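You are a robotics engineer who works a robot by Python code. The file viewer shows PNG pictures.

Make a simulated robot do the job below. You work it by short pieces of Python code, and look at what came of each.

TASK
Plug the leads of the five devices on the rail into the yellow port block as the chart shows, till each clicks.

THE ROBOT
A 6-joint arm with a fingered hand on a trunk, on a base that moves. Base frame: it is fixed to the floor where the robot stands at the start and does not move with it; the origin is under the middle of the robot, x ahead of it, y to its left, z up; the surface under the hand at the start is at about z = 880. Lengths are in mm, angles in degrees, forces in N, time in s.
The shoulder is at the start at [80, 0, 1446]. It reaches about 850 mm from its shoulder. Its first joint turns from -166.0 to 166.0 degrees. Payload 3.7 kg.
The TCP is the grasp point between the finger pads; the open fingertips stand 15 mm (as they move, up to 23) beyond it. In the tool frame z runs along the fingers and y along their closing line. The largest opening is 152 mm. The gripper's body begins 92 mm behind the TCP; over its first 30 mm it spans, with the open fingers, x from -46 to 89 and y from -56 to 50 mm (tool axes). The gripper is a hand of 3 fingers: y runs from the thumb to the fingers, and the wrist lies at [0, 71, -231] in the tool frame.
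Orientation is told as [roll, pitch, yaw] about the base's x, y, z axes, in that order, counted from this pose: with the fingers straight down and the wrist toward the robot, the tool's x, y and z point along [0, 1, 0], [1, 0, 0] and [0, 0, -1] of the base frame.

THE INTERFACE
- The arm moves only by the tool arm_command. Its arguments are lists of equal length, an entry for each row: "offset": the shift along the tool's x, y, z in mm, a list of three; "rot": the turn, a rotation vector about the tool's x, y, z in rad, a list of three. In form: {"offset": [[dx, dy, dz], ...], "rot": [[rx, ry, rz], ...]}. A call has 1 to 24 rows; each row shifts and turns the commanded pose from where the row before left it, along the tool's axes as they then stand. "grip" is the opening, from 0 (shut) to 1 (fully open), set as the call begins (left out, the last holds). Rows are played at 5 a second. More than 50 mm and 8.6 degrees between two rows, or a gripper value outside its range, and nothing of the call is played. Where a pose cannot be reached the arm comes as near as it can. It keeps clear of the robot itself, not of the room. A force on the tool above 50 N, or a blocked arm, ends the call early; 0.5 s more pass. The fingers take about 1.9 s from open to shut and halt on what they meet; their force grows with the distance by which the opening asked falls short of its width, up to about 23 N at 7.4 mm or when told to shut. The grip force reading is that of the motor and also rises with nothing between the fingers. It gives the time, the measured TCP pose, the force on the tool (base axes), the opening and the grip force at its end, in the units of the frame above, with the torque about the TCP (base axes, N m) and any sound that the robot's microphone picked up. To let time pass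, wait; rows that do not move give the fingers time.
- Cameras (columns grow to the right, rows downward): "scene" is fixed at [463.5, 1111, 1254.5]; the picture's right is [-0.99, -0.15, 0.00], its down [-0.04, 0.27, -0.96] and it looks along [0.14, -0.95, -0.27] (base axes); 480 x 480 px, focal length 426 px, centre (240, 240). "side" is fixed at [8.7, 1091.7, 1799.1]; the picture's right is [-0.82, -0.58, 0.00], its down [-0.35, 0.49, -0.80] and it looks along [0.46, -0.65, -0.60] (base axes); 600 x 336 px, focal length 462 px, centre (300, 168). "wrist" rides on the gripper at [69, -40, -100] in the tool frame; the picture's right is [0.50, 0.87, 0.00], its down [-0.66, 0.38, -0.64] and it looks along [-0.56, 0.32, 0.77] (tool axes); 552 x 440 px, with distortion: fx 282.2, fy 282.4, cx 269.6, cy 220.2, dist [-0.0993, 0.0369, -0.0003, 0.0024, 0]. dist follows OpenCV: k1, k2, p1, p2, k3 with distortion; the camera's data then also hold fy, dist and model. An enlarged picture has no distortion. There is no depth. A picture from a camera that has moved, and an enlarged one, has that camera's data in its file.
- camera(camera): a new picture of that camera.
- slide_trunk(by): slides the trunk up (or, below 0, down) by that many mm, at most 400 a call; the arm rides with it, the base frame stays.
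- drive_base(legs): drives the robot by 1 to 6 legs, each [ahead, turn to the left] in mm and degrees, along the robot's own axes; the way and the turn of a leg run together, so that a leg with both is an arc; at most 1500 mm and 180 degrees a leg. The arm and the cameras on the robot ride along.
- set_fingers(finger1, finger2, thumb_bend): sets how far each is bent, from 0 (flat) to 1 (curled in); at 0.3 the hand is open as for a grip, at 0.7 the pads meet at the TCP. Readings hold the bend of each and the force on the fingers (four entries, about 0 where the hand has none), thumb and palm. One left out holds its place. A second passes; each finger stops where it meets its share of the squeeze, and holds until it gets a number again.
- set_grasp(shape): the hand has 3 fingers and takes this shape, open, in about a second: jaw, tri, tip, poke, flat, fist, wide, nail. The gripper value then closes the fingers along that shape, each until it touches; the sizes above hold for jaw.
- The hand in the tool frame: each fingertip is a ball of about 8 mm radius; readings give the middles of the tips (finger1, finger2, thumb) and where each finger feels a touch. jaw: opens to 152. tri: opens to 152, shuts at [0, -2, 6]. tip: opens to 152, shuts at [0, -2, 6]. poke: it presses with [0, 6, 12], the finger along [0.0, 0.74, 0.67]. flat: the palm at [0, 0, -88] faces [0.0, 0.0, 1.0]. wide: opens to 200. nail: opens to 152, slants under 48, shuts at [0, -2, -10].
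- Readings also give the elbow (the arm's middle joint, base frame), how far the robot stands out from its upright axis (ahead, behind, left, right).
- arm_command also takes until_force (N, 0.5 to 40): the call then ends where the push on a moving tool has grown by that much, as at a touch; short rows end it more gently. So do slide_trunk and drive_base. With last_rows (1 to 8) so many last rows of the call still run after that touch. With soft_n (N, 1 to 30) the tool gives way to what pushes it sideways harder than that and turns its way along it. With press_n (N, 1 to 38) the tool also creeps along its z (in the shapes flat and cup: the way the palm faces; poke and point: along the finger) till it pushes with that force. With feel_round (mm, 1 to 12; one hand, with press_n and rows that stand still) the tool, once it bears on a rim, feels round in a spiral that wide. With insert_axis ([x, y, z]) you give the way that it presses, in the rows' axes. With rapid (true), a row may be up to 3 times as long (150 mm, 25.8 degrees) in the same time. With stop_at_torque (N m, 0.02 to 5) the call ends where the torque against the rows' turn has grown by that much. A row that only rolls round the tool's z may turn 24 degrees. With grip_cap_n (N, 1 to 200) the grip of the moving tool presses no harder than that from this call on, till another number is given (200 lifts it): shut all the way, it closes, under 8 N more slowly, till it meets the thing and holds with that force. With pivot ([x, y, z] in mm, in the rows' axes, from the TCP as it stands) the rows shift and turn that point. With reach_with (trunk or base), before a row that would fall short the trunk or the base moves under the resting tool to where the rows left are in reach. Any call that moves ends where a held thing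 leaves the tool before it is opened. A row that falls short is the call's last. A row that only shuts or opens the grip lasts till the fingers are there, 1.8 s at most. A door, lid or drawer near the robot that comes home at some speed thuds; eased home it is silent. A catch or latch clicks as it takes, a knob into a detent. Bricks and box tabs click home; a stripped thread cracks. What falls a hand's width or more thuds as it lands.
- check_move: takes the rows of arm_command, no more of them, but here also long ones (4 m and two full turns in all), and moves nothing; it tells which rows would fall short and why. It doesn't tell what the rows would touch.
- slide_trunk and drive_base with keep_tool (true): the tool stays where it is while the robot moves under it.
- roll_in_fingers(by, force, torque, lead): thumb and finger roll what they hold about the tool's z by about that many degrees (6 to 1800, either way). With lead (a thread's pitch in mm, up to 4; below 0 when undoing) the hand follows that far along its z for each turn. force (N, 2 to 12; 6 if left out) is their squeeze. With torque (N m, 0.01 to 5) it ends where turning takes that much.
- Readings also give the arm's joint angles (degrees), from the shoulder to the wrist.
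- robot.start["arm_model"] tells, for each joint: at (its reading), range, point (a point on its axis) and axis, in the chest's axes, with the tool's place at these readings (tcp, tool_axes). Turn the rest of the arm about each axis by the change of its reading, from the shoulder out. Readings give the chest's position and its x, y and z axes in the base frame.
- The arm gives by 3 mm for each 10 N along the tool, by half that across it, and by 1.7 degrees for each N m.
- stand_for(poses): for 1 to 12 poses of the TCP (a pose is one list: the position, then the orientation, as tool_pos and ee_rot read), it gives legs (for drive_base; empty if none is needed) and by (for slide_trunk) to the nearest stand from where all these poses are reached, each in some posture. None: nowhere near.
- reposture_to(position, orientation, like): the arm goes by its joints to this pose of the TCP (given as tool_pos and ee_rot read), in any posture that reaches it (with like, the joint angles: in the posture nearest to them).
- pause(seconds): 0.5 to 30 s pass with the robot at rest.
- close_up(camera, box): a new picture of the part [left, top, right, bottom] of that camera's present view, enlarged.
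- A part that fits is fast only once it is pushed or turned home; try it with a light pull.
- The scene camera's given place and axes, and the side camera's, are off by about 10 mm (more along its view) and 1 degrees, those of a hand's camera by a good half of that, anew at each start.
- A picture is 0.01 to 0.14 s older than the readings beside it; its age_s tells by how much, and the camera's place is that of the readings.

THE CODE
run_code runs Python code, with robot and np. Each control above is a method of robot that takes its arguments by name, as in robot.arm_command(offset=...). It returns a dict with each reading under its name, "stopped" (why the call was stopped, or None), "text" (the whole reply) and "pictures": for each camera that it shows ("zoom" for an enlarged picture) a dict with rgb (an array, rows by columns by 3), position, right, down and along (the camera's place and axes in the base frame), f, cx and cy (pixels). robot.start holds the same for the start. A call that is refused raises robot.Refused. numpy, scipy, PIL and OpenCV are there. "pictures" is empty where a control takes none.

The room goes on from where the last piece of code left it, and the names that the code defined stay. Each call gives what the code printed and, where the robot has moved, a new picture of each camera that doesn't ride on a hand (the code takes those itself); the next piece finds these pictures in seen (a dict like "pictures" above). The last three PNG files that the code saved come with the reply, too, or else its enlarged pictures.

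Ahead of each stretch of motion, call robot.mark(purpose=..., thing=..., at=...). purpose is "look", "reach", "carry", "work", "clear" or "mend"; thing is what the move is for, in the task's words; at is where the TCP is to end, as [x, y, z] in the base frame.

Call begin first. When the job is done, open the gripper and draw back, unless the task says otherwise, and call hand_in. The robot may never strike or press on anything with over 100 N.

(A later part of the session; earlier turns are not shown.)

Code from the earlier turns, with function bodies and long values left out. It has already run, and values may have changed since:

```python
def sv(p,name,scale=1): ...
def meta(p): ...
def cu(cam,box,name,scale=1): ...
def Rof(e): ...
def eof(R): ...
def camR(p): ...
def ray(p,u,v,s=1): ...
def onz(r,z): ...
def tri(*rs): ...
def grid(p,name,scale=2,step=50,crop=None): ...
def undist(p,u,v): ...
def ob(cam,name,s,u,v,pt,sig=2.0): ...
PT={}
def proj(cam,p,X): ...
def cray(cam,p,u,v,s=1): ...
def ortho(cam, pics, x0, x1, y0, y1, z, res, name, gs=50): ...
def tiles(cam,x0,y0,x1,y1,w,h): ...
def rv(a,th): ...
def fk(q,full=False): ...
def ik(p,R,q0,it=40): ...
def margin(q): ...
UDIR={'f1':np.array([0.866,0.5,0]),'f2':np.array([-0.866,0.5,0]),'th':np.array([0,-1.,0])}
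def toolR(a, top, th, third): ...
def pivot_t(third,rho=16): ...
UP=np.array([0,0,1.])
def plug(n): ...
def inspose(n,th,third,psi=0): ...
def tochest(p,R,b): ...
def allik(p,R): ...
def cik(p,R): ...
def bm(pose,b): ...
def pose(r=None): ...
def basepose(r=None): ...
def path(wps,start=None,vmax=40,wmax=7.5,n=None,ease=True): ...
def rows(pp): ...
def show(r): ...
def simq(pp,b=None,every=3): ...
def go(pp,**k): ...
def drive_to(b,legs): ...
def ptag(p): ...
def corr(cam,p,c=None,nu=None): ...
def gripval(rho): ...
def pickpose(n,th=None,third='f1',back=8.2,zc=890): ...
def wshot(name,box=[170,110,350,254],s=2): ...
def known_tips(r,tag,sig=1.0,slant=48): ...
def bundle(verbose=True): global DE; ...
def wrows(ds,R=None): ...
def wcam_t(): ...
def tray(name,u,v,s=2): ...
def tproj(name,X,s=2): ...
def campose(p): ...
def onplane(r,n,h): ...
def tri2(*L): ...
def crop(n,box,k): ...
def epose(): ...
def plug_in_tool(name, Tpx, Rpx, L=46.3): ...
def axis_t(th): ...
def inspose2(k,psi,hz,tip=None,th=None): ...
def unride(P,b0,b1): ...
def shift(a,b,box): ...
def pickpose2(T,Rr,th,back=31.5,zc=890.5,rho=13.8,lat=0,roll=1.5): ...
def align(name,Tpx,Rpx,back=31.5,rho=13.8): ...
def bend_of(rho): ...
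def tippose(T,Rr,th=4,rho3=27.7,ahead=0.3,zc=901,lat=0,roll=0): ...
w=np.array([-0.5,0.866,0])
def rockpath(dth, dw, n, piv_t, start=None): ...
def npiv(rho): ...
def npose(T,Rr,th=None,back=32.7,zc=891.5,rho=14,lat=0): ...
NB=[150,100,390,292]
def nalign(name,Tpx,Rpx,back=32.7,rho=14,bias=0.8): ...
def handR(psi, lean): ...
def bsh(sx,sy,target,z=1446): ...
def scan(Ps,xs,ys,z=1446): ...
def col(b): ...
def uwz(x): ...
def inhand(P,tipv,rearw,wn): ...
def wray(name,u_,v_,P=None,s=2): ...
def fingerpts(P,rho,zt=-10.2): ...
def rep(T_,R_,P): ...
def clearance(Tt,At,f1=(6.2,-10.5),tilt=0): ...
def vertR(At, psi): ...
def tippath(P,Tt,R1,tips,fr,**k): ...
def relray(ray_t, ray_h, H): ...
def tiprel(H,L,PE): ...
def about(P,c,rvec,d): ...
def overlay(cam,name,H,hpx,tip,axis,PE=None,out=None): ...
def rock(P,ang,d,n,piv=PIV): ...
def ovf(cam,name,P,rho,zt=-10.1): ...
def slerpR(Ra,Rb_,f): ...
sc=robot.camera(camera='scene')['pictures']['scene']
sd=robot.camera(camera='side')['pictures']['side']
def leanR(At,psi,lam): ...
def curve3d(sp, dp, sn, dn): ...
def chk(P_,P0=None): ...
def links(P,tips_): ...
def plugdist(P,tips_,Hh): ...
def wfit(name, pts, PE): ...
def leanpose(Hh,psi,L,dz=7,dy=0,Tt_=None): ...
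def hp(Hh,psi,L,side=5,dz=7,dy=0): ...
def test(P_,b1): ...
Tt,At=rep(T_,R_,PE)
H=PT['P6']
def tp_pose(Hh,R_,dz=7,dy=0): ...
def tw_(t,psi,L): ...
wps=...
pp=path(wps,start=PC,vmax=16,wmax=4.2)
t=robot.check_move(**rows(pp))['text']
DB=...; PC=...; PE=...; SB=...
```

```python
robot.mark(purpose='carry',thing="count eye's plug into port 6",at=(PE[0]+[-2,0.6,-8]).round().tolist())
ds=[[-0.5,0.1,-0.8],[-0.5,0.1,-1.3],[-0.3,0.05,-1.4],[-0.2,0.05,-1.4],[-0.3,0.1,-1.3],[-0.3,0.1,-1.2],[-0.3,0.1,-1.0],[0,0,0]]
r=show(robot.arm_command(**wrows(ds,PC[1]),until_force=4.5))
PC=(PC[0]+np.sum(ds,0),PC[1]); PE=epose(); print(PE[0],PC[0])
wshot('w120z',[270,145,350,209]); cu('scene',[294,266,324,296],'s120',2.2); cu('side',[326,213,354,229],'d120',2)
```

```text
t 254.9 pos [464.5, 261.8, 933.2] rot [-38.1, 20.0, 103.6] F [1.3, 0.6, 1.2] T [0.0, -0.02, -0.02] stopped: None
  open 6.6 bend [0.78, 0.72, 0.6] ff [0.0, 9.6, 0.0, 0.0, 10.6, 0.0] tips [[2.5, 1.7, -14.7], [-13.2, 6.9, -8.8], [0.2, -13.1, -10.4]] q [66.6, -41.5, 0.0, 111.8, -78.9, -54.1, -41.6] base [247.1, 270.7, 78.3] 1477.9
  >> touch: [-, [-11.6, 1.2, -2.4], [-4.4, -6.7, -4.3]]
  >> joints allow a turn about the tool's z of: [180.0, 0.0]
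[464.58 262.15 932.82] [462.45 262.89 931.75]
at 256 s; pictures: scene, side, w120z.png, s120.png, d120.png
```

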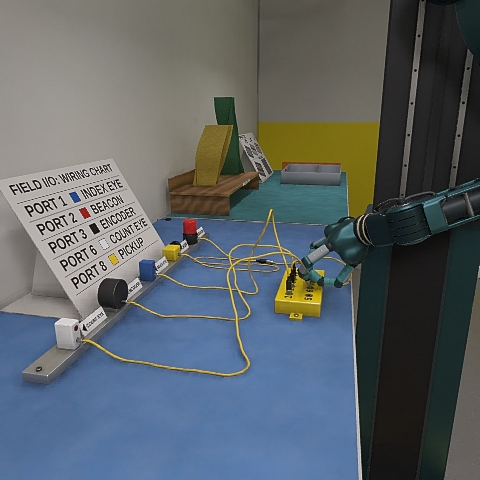

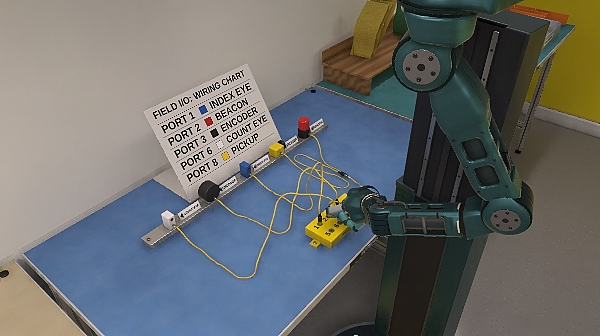

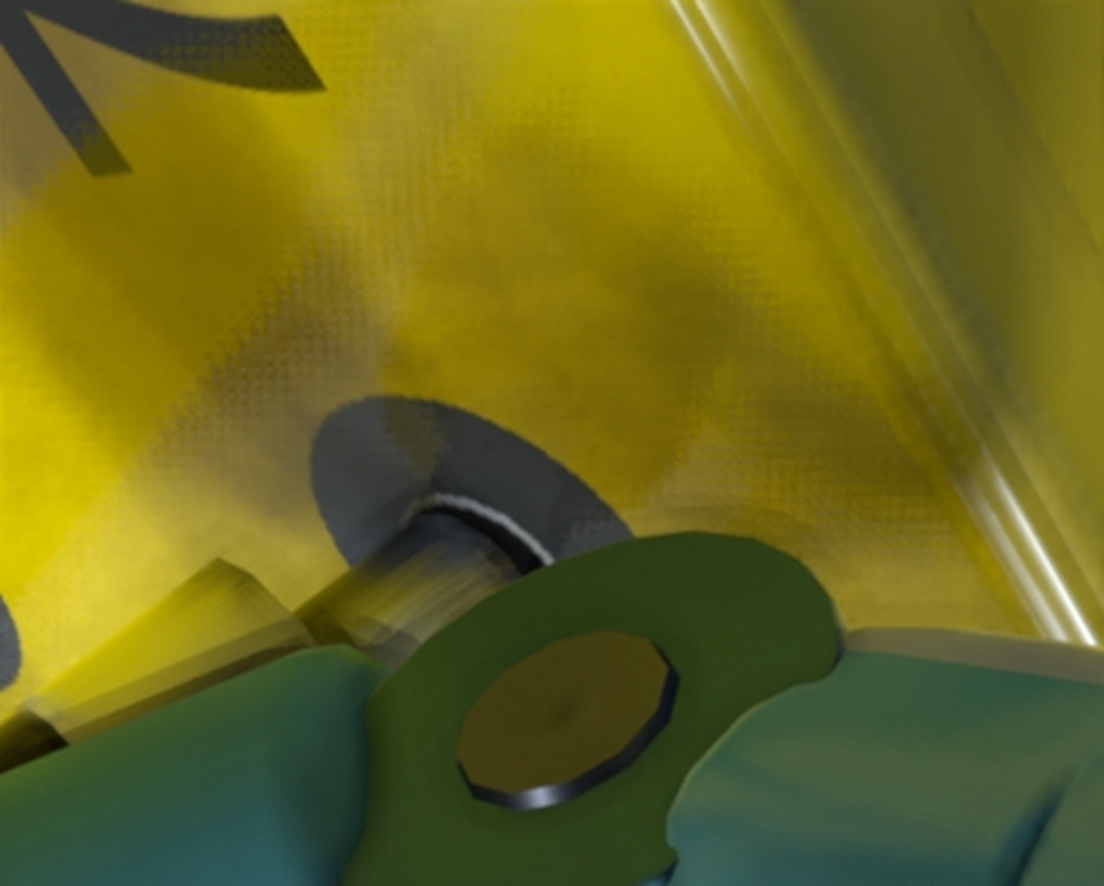

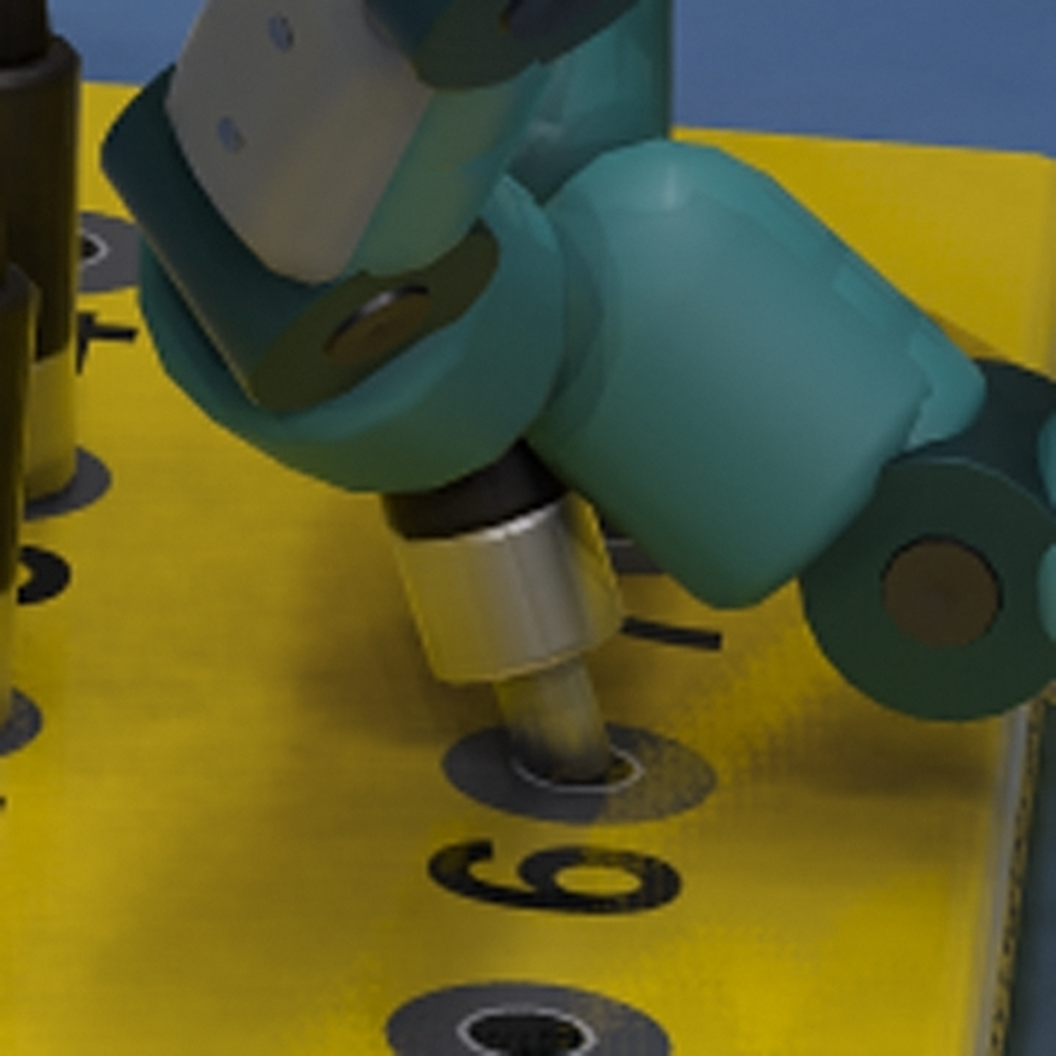

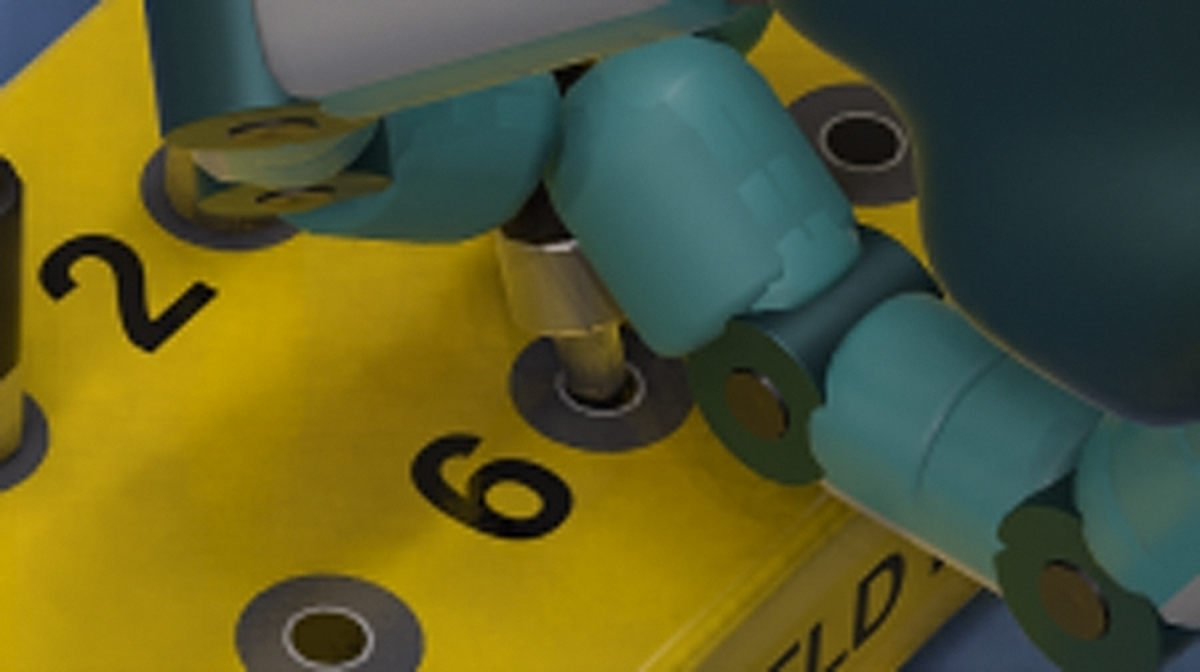

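```python
P=PC; c=P[0]+P[1]@np.array([-7.6,-3.0,-3.2]); ax=P[1]@w; ax[2]=0; ax/=np.linalg.norm(ax)
sg=1 if about(P,c,ax*5,[0,0,0])[1][2,2]<P[1][2,2] else -1
hd=np.array([-0.94,0.33,0])
steps=[(0,0.9,-0.8),(0.4,1.9,-1.7),(1.2,3.2,-2.2),(2.3,4.8,-2.4),(3.5,6.5,-2.5),(4.7,8.1,-2.6),(5.6,9.3,-2.8),(6,9.8,-3.0),(6,9.8,-3.0)]
pp=[P]+[about(P,c,sg*ax*a_,hd*dx+UP*dz) for a_,dx,dz in steps]
t=robot.check_move(**rows(pp))['text']; print(t[:150]); simq(pp,every=2)
if t.startswith('every'):
    robot.mark(purpose='work',thing="count eye's plug into port 6",at=pp[-1][0].round().tolist())
    r=go(pp,until_force=7)
    PC=pp[-1]; PE=epose(); print(PE[0],PC[0])
    wshot('w121z',NB); cu('scene',SB,'s121',2.2); cu('side',DB,'d121',2)
```

```text
every row is in reach
fingertips at the last pose, as now bent (base frame): [[442.0, 269.0, 939.0], [456.0, 279.0, 941.0], [451.0, 256.0, 941.0]]
    0 [462.45 262.89 931.75] 24 [ 68 -42 112 -79 -52 -41]
    2 [460.61 263.52 930.08] 24 [ 67 -42 112 -79 -53 -41]
    4 [457.63 264.52 929.51] 24 [ 68 -42 113 -76 -53 -45]
    6 [454.22 265.66 929.49] 24 [ 68 -42 115 -73 -53 -50]
    8 [452.45 266.25 929.19] 24 [ 69 -42 116 -71 -53 -53]
    9 [452.45 266.25 929.19] 24 [ 69 -42 116 -71 -53 -53]
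t 257.8 pos [454.2, 266.4, 930.0] rot [-32.8, 17.4, 105.4] F [2.3, 0.8, 4.2] T [-0.02, -0.04, 0.0] stopped: None
  open 6.8 bend [0.78, 0.72, 0.6] ff [5.2, 11.3, 0.1, 0.0, 10.9, 0.0] tips [[2.5, 1.7, -14.7], [-13.2, 6.9, -8.8], [0.2, -13.1, -10.4]] q [67.2, -42.0, 0.0, 115.6, -70.6, -55.0, -52.2] base [247.1, 270.7, 78.3] 1479.0
  >> touch: [[-2.3, -2.3, -8.5], [-11.7, 1.2, -3.8], [-3.7, -8.6, -5.1]]
  >> joints allow a turn about the tool's z of: [190.0, -10.0]
[454.32 266.58 930.73] [452.45 266.25 929.19]
at 259 s; pictures: scene, side, w121z.png, s121.png, d121.png
```

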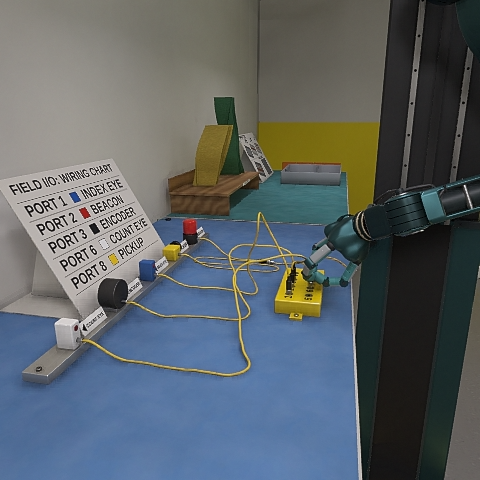

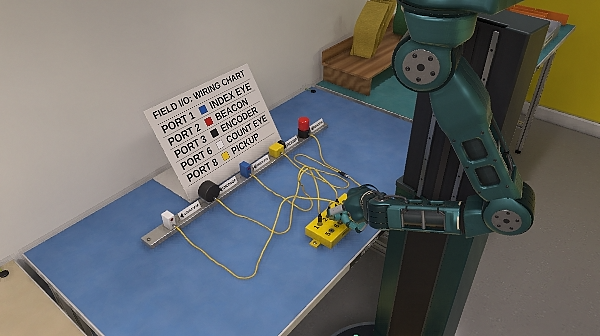

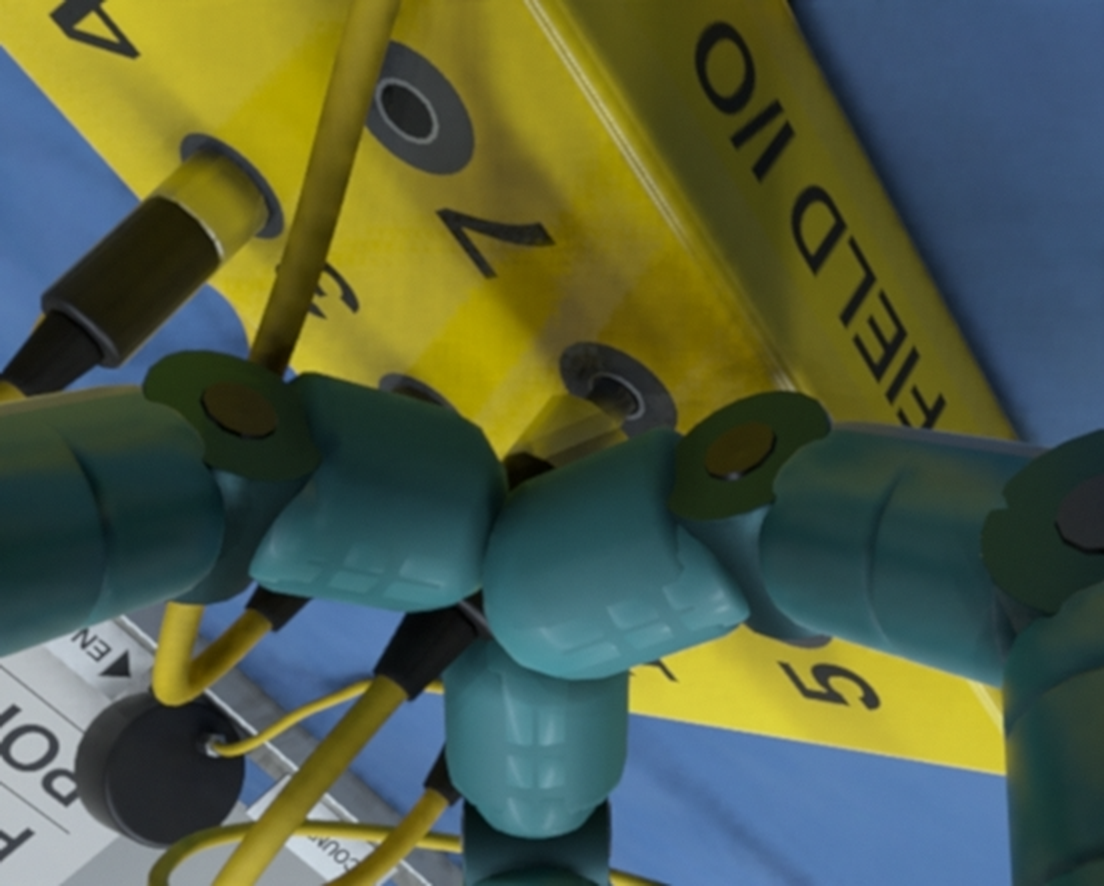

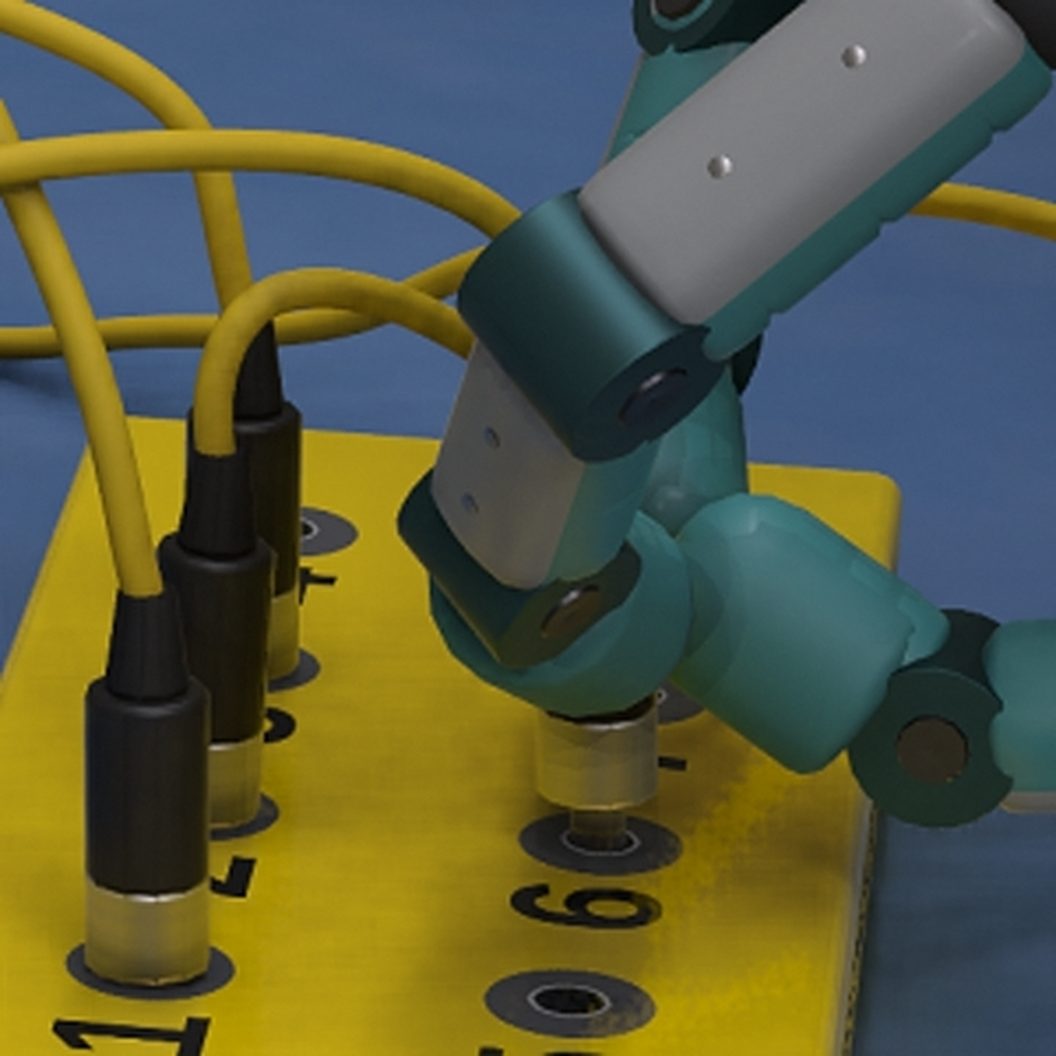

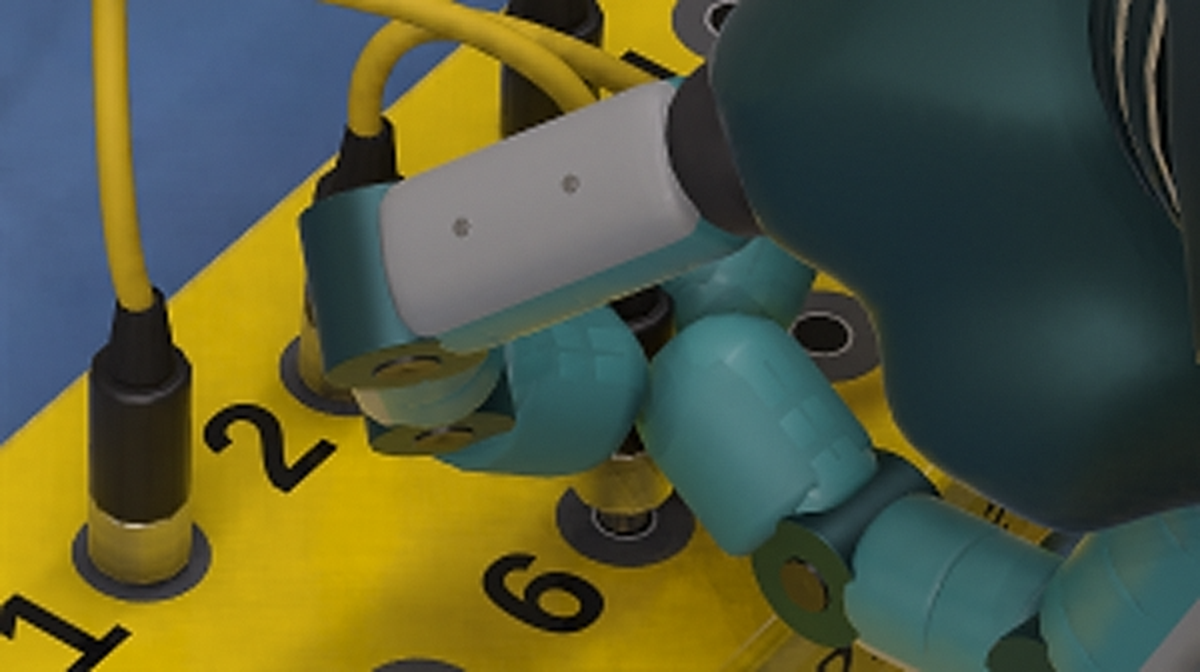

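```python
P=PC; c=P[0]+P[1]@np.array([-7.7,-3.5,-4.2]); ax=P[1]@w; ax[2]=0; ax/=np.linalg.norm(ax)
steps=[(1.5,0,0),(4.5,0,0),(8,0,0),(11.5,0,0),(13.5,-0.3,0),(14,-0.8,0),(14,-0.8,0)]
pp=[P]+[about(P,c,sg*ax*a_,hd*dx+UP*dz) for a_,dx,dz in steps]
r=go(pp,until_force=7)
PC=pp[-1]; PE=epose(); print(PE[0],PC[0])
wshot('w122z',NB); cu('scene',SB,'s122',2.2); cu('side',DB,'d122',2)
```

```text
t 262.5 pos [452.3, 265.3, 930.3] rot [-19.8, 11.2, 108.4] F [1.8, -0.4, 1.9] T [0.0, -0.05, 0.01] stopped: None
  open 6.8 bend [0.78, 0.72, 0.6] ff [4.4, 12.6, 0.1, 0.1, 11.4, 0.1] tips [[3.4, 1.8, -13.6], [-13.2, 6.9, -8.8], [0.2, -13.1, -10.4]] q [78.1, -37.0, 0.0, 122.6, -50.2, -57.9, -85.5] base [247.1, 270.7, 78.3] 1478.0
  >> touch: [[-1.8, -1.0, -8.2], [-11.0, 1.0, -2.8], [-4.7, -8.5, -5.3]]
  >> joints allow a turn about the tool's z of: [100.0, -20.0]
[452.29 265.64 930.97] [451.33 266.3  930.48]
at 263 s; pictures: scene, side, w122z.png, s122.png, d122.png
```

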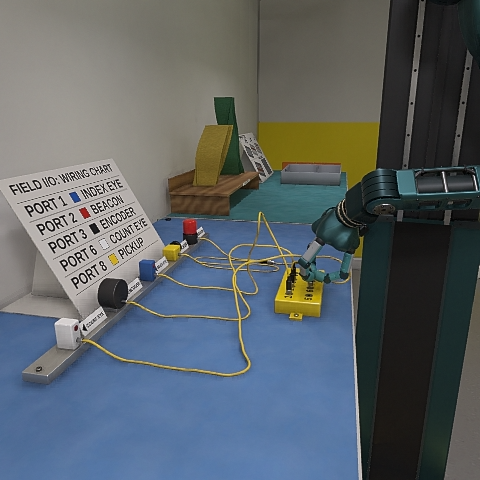

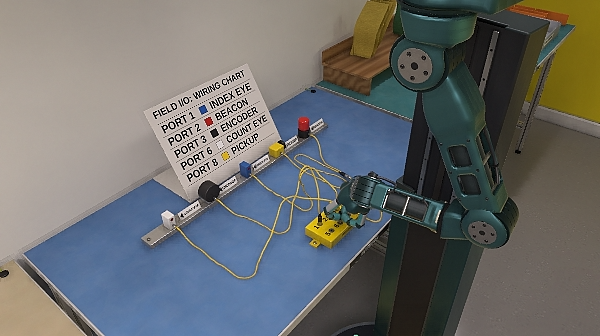

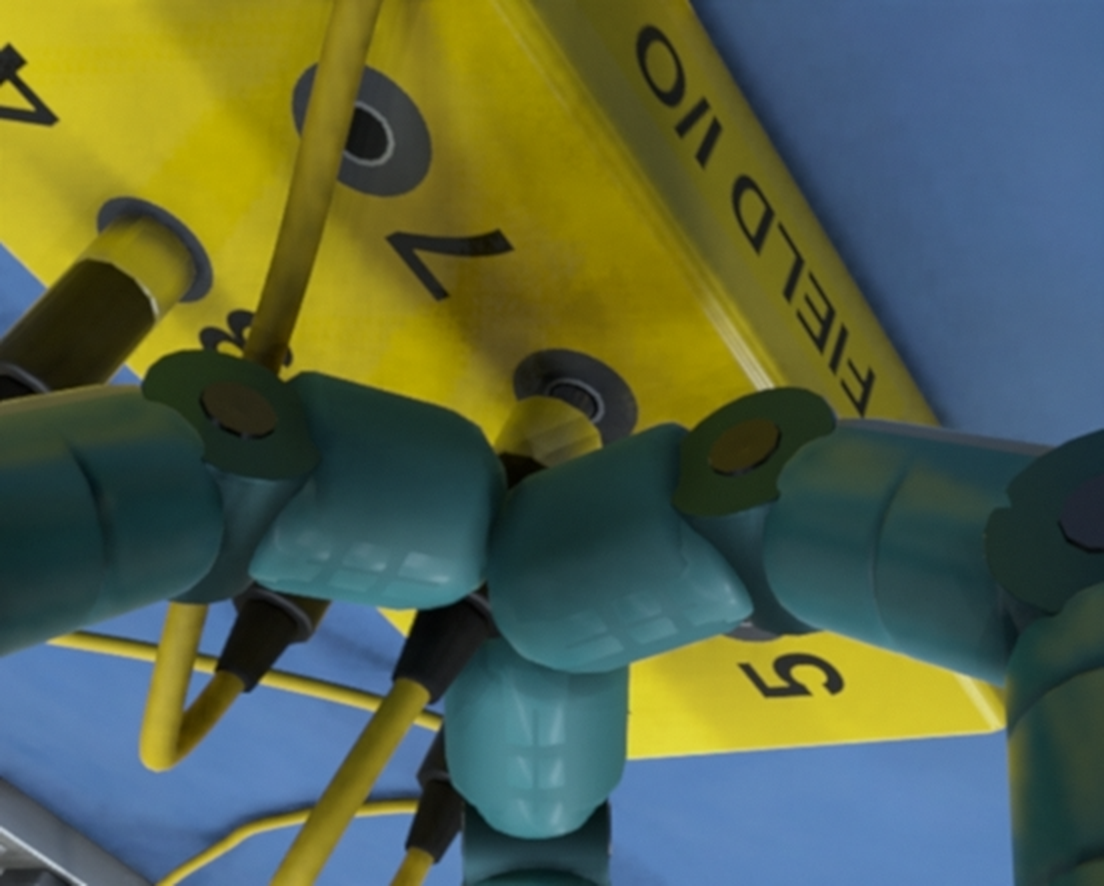

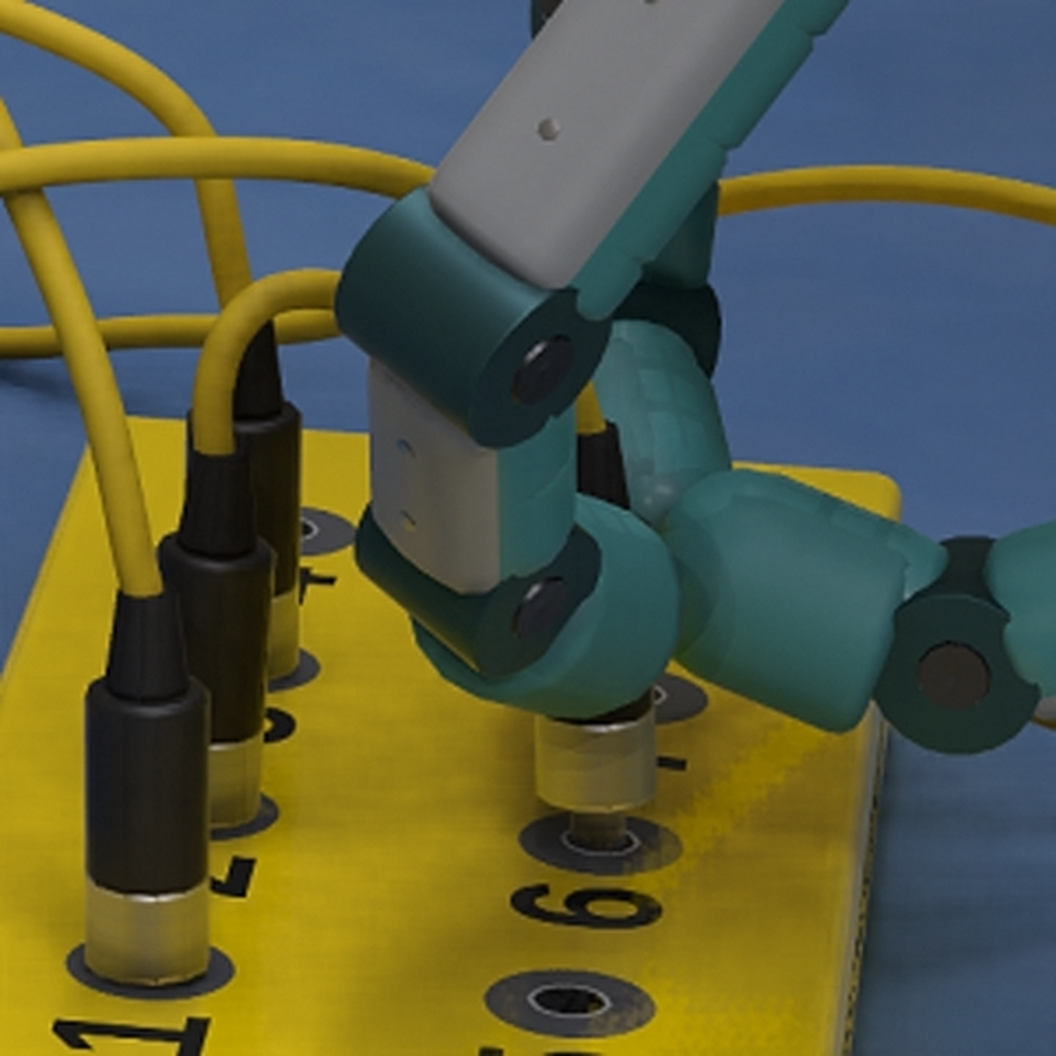

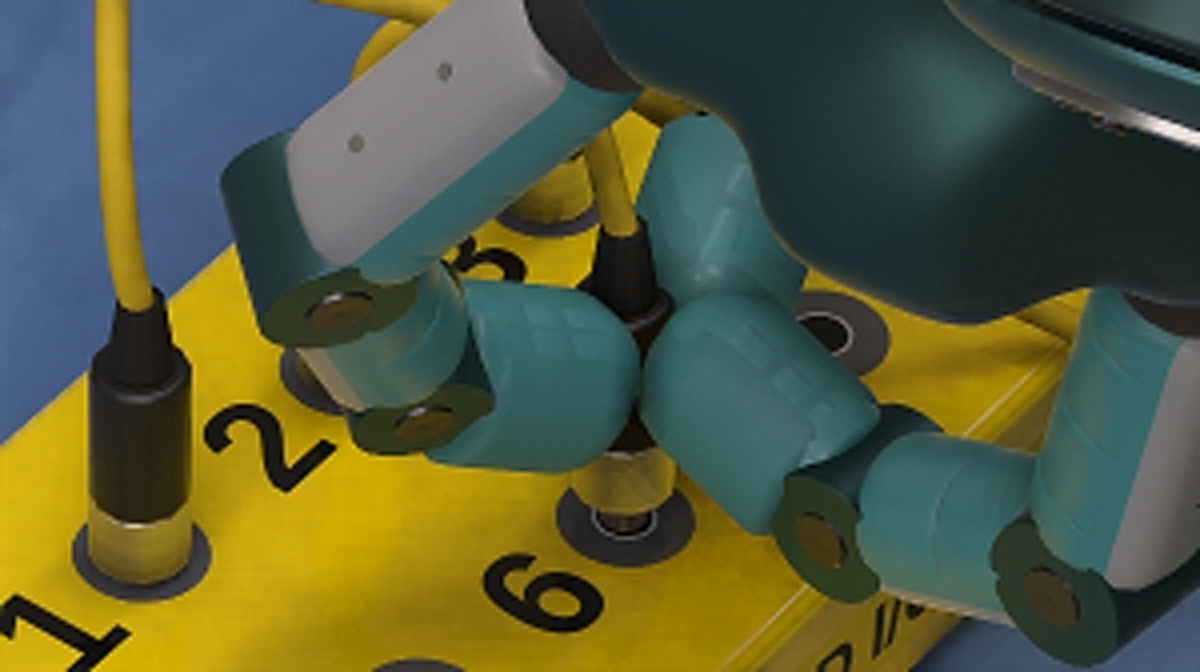

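```python
d=tiprel(H,[('scene','s122',(598,428),(601,841)),('side','d122',(622,228),(625,516)),('wrist','w122z',(413,686),(576,402))],PE)
e_=-d[:2]*0.7/2*0.8
ds=[[e_[0],e_[1],-0.6],[e_[0],e_[1],-1.0]]+[[0,0,-1.3]]*7+[[0,0,0]]*2
robot.mark(purpose='work',thing="press count eye's plug home in port 6",at=[451,266,924])
r=show(robot.arm_command(**wrows(ds,PC[1]),until_force=16))
PC=(PC[0]+np.sum(ds,0),PC[1]); PE=epose(); print(PE[0],PC[0])
wshot('w123z',NB); cu('scene',SB,'s123',2.2); cu('side',DB,'d123',2)
```

```text
tip-hole [ 2.81 -0.64 42.95] res [0.76 0.63 0.5 ]
t 265.0 pos [452.7, 266.8, 921.9] rot [-20.2, 11.2, 108.4] F [1.9, 0.5, 8.9] T [-0.02, -0.1, 0.0] stopped: None
  open 7.8 bend [0.78, 0.72, 0.6] ff [6.8, 11.8, 0.0, 0.0, 11.6, 0.0] tips [[2.9, 2.6, -14.9], [-12.5, 7.8, -8.9], [0.2, -13.1, -10.4]] q [78.3, -36.9, 0.0, 120.7, -51.1, -56.3, -83.8] base [247.1, 270.7, 78.3] 1477.9
  >> mean force: [1.6, 0.5, 8.69]
  >> touch: [[-2.3, -1.6, -9.1], [-11.6, 0.8, -2.5], [-3.8, -8.4, -4.7]]
  >> joints allow a turn about the tool's z of: [110.0, -20.0]
[452.52 266.39 922.84] [449.76 266.66 919.78]
at 265 s; pictures: scene, side, w123z.png, s123.png, d123.png
```

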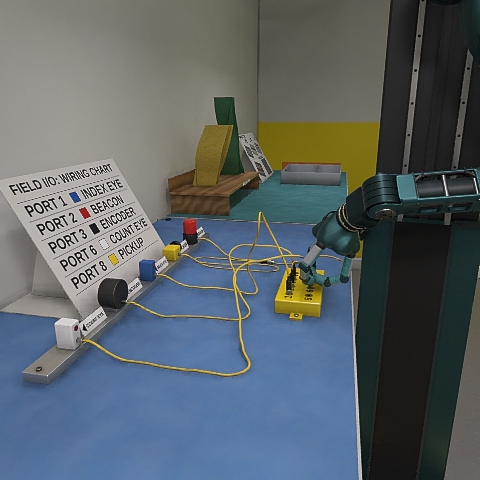

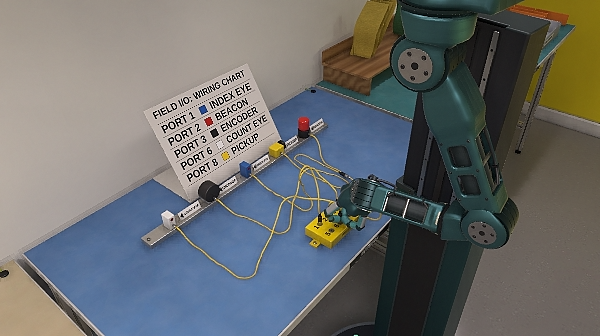

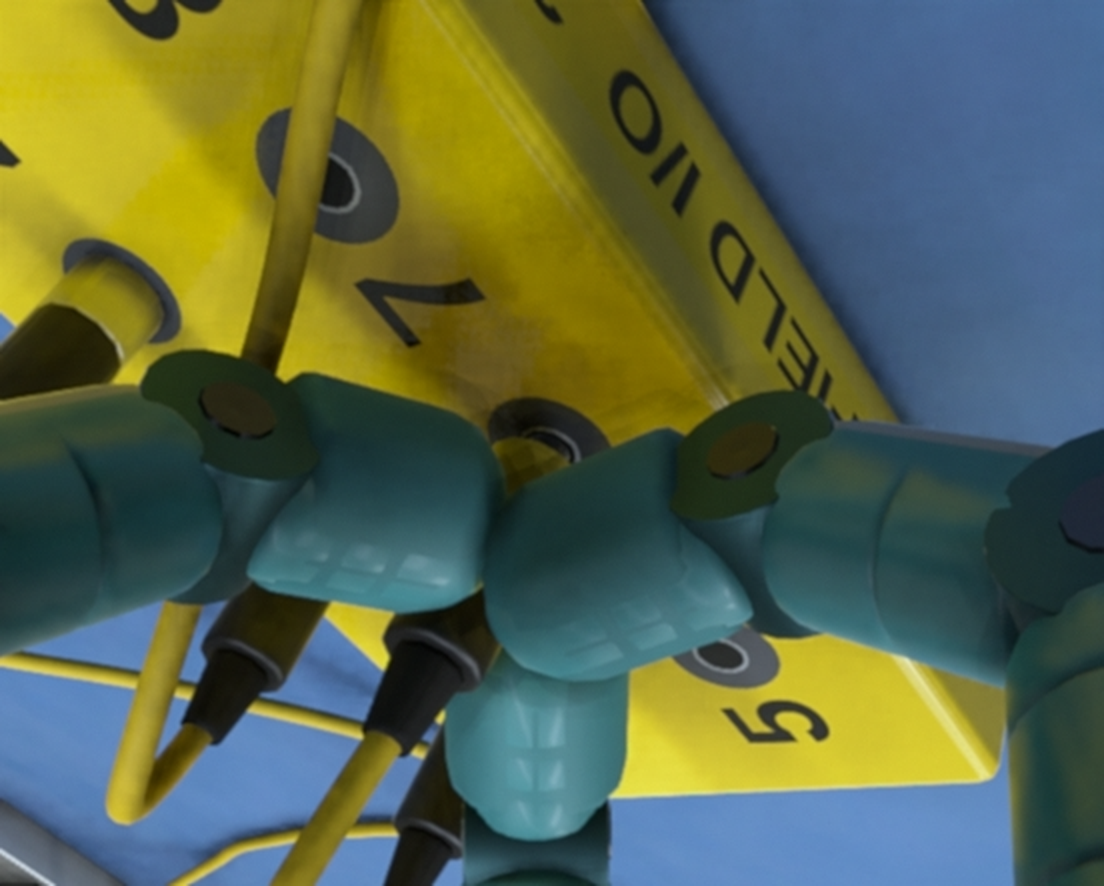

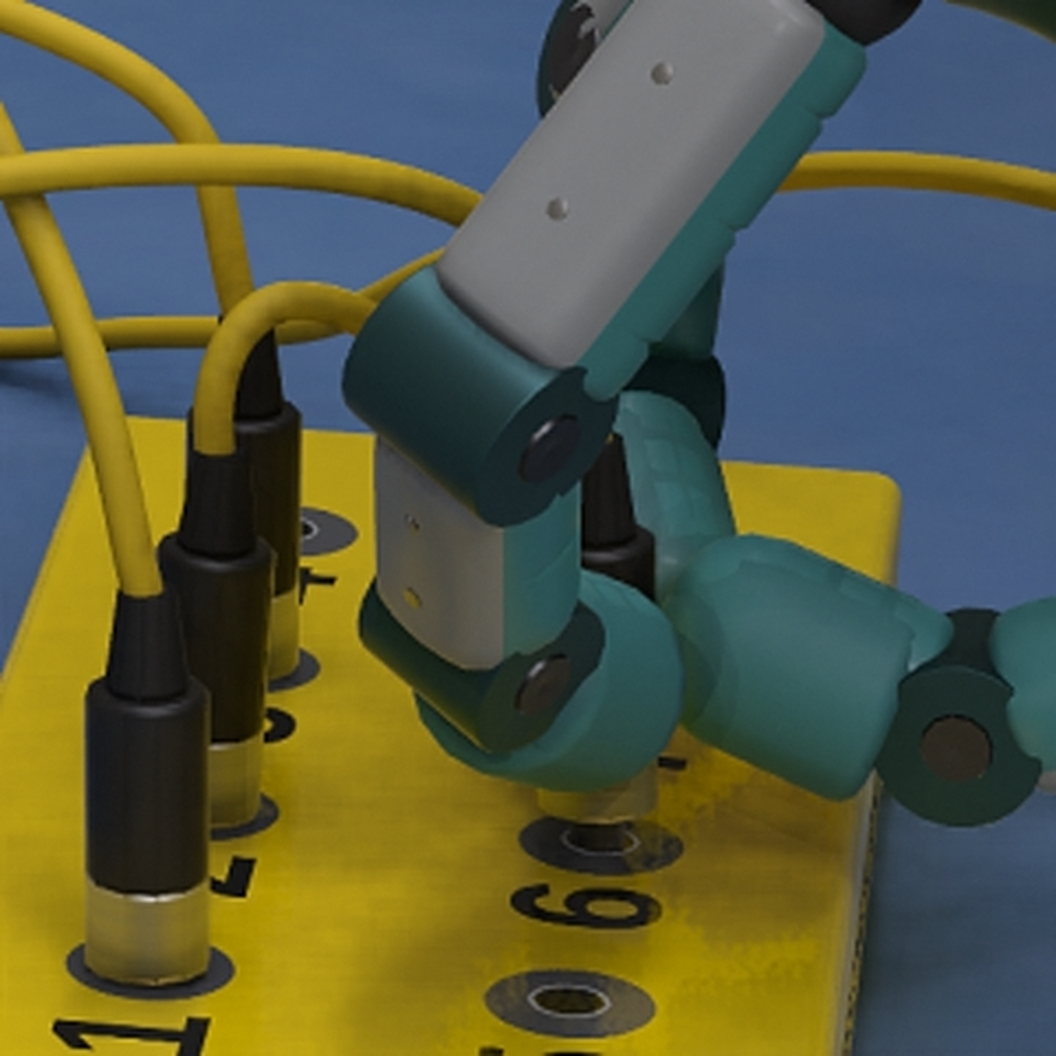

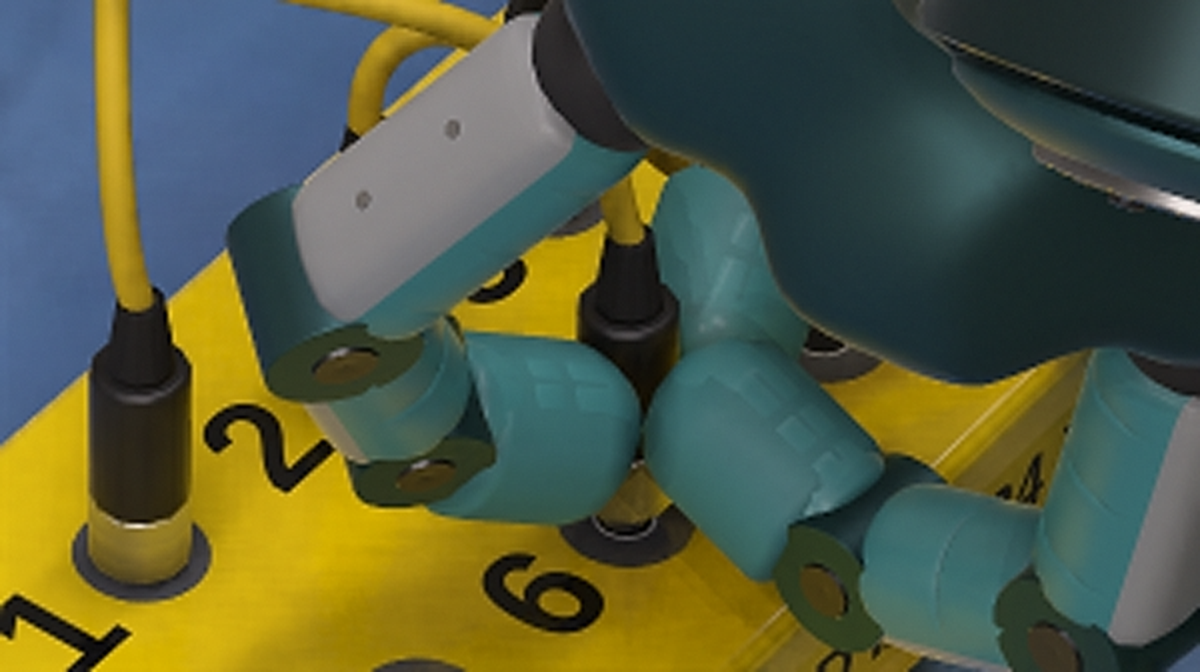

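```python
tips20=[UDIR[k]*19-UP*9.7 for k in ('f1','f2','th')]
for psi in (-8,-3,2):
    Pu=(np.array([H[0]+1.5,H[1]-0.3,934.5]),handR(psi,0)); Pl=(Pu[0]-[0,0,7],Pu[1])
    print(psi,[round(float(min(plugdist(Q,tips20,PT[n]).values())),1) for Q in (Pu,Pl) for n in ('P1','P2','P3')])
ds=[[0.6,0,2],[0.6,0,2.3]]
show(robot.arm_command(**wrows(ds,PC[1]))); PC=(PC[0]+np.sum(ds,0),PC[1])
P=PC; Ru=handR(-3,0); pt=np.array([H[0]+0.5,H[1]-0.3,934.5])
pp=[P,P]+path([(pt,Ru)],start=P,vmax=4,wmax=4.5)[1:]; pp.append(pp[-1])
print(len(pp),simq(pp))
r=go(pp,grip=gripval(19),until_force=8)
PC=pp[-1]; PE=epose(); print(PE[0],PC[0])
wshot('w124z',NB); cu('scene',SB,'s124',2.2); cu('side',DB,'d124',2)
```

```text
-8 [2.2, 16.1, 6.3, -0.6, 15.5, 4.5]
-3 [4.6, 17.1, 3.5, 2.4, 16.5, 1.1]
2 [7.5, 15.4, 1.4, 5.9, 14.7, -1.7]
t 266.3 pos [451.1, 266.4, 923.4] rot [-19.8, 11.3, 108.3] F [-1.4, -0.8, -1.9] T [-0.02, 0.03, -0.04] stopped: None
  open 7.2 bend [0.78, 0.72, 0.6] ff [5.1, 9.5, 0.0, 0.0, 9.9, 0.1] tips [[2.9, 2.6, -14.9], [-12.5, 7.8, -8.9], [0.2, -13.1, -10.4]] q [78.0, -36.7, 0.0, 120.9, -50.8, -57.2, -84.3] base [247.1, 270.7, 78.3] 1477.9
  >> touch: [[-2.6, -1.6, -8.2], [-11.3, 1.2, -3.9], [-4.1, -7.5, -5.8]]
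  >> joints allow a turn about the tool's z of: [100.0, -20.0]
    0 [450.96 266.66 924.08] 26 [ 78 -37 121 -50 -57 -85]
    3 [452.14 266.45 926.03] 24 [ 81 -35 123 -45 -59 -95]
    6 [455.09 265.93 930.92] 23 [  84  -28  124  -36  -70 -113]
    9 [457.25 265.54 934.5 ] 23 [  85  -23  124  -33  -78 -123]
    10 [457.25 265.54 934.5 ] 23 [  85  -23  124  -33  -78 -123]
11 22.550266826535974
t 269.7 pos [458.8, 265.6, 933.9] rot [-0.2, 0.4, 116.6] F [-0.8, -0.1, 1.0] T [-0.01, 0.02, -0.01] stopped: None
  open 22.7 bend [0.7, 0.7, 0.56] ff [0.1, 0.0, 0.1, 0.0, 0.0, 0.0] tips [[17.5, 10.0, -11.0], [-16.4, 10.1, -9.6], [0.6, -18.6, -10.1]] q [84.1, -22.5, 0.0, 123.3, -33.9, -78.5, -122.2] base [247.1, 270.7, 78.3] 1477.9
  >> joints allow a turn about the tool's z of: [50.0, -30.0]
[458.94 265.39 934.9 ] [457.25 265.54 934.5 ]
at 270 s; pictures: scene, side, w124z.png, s124.png, d124.png
```

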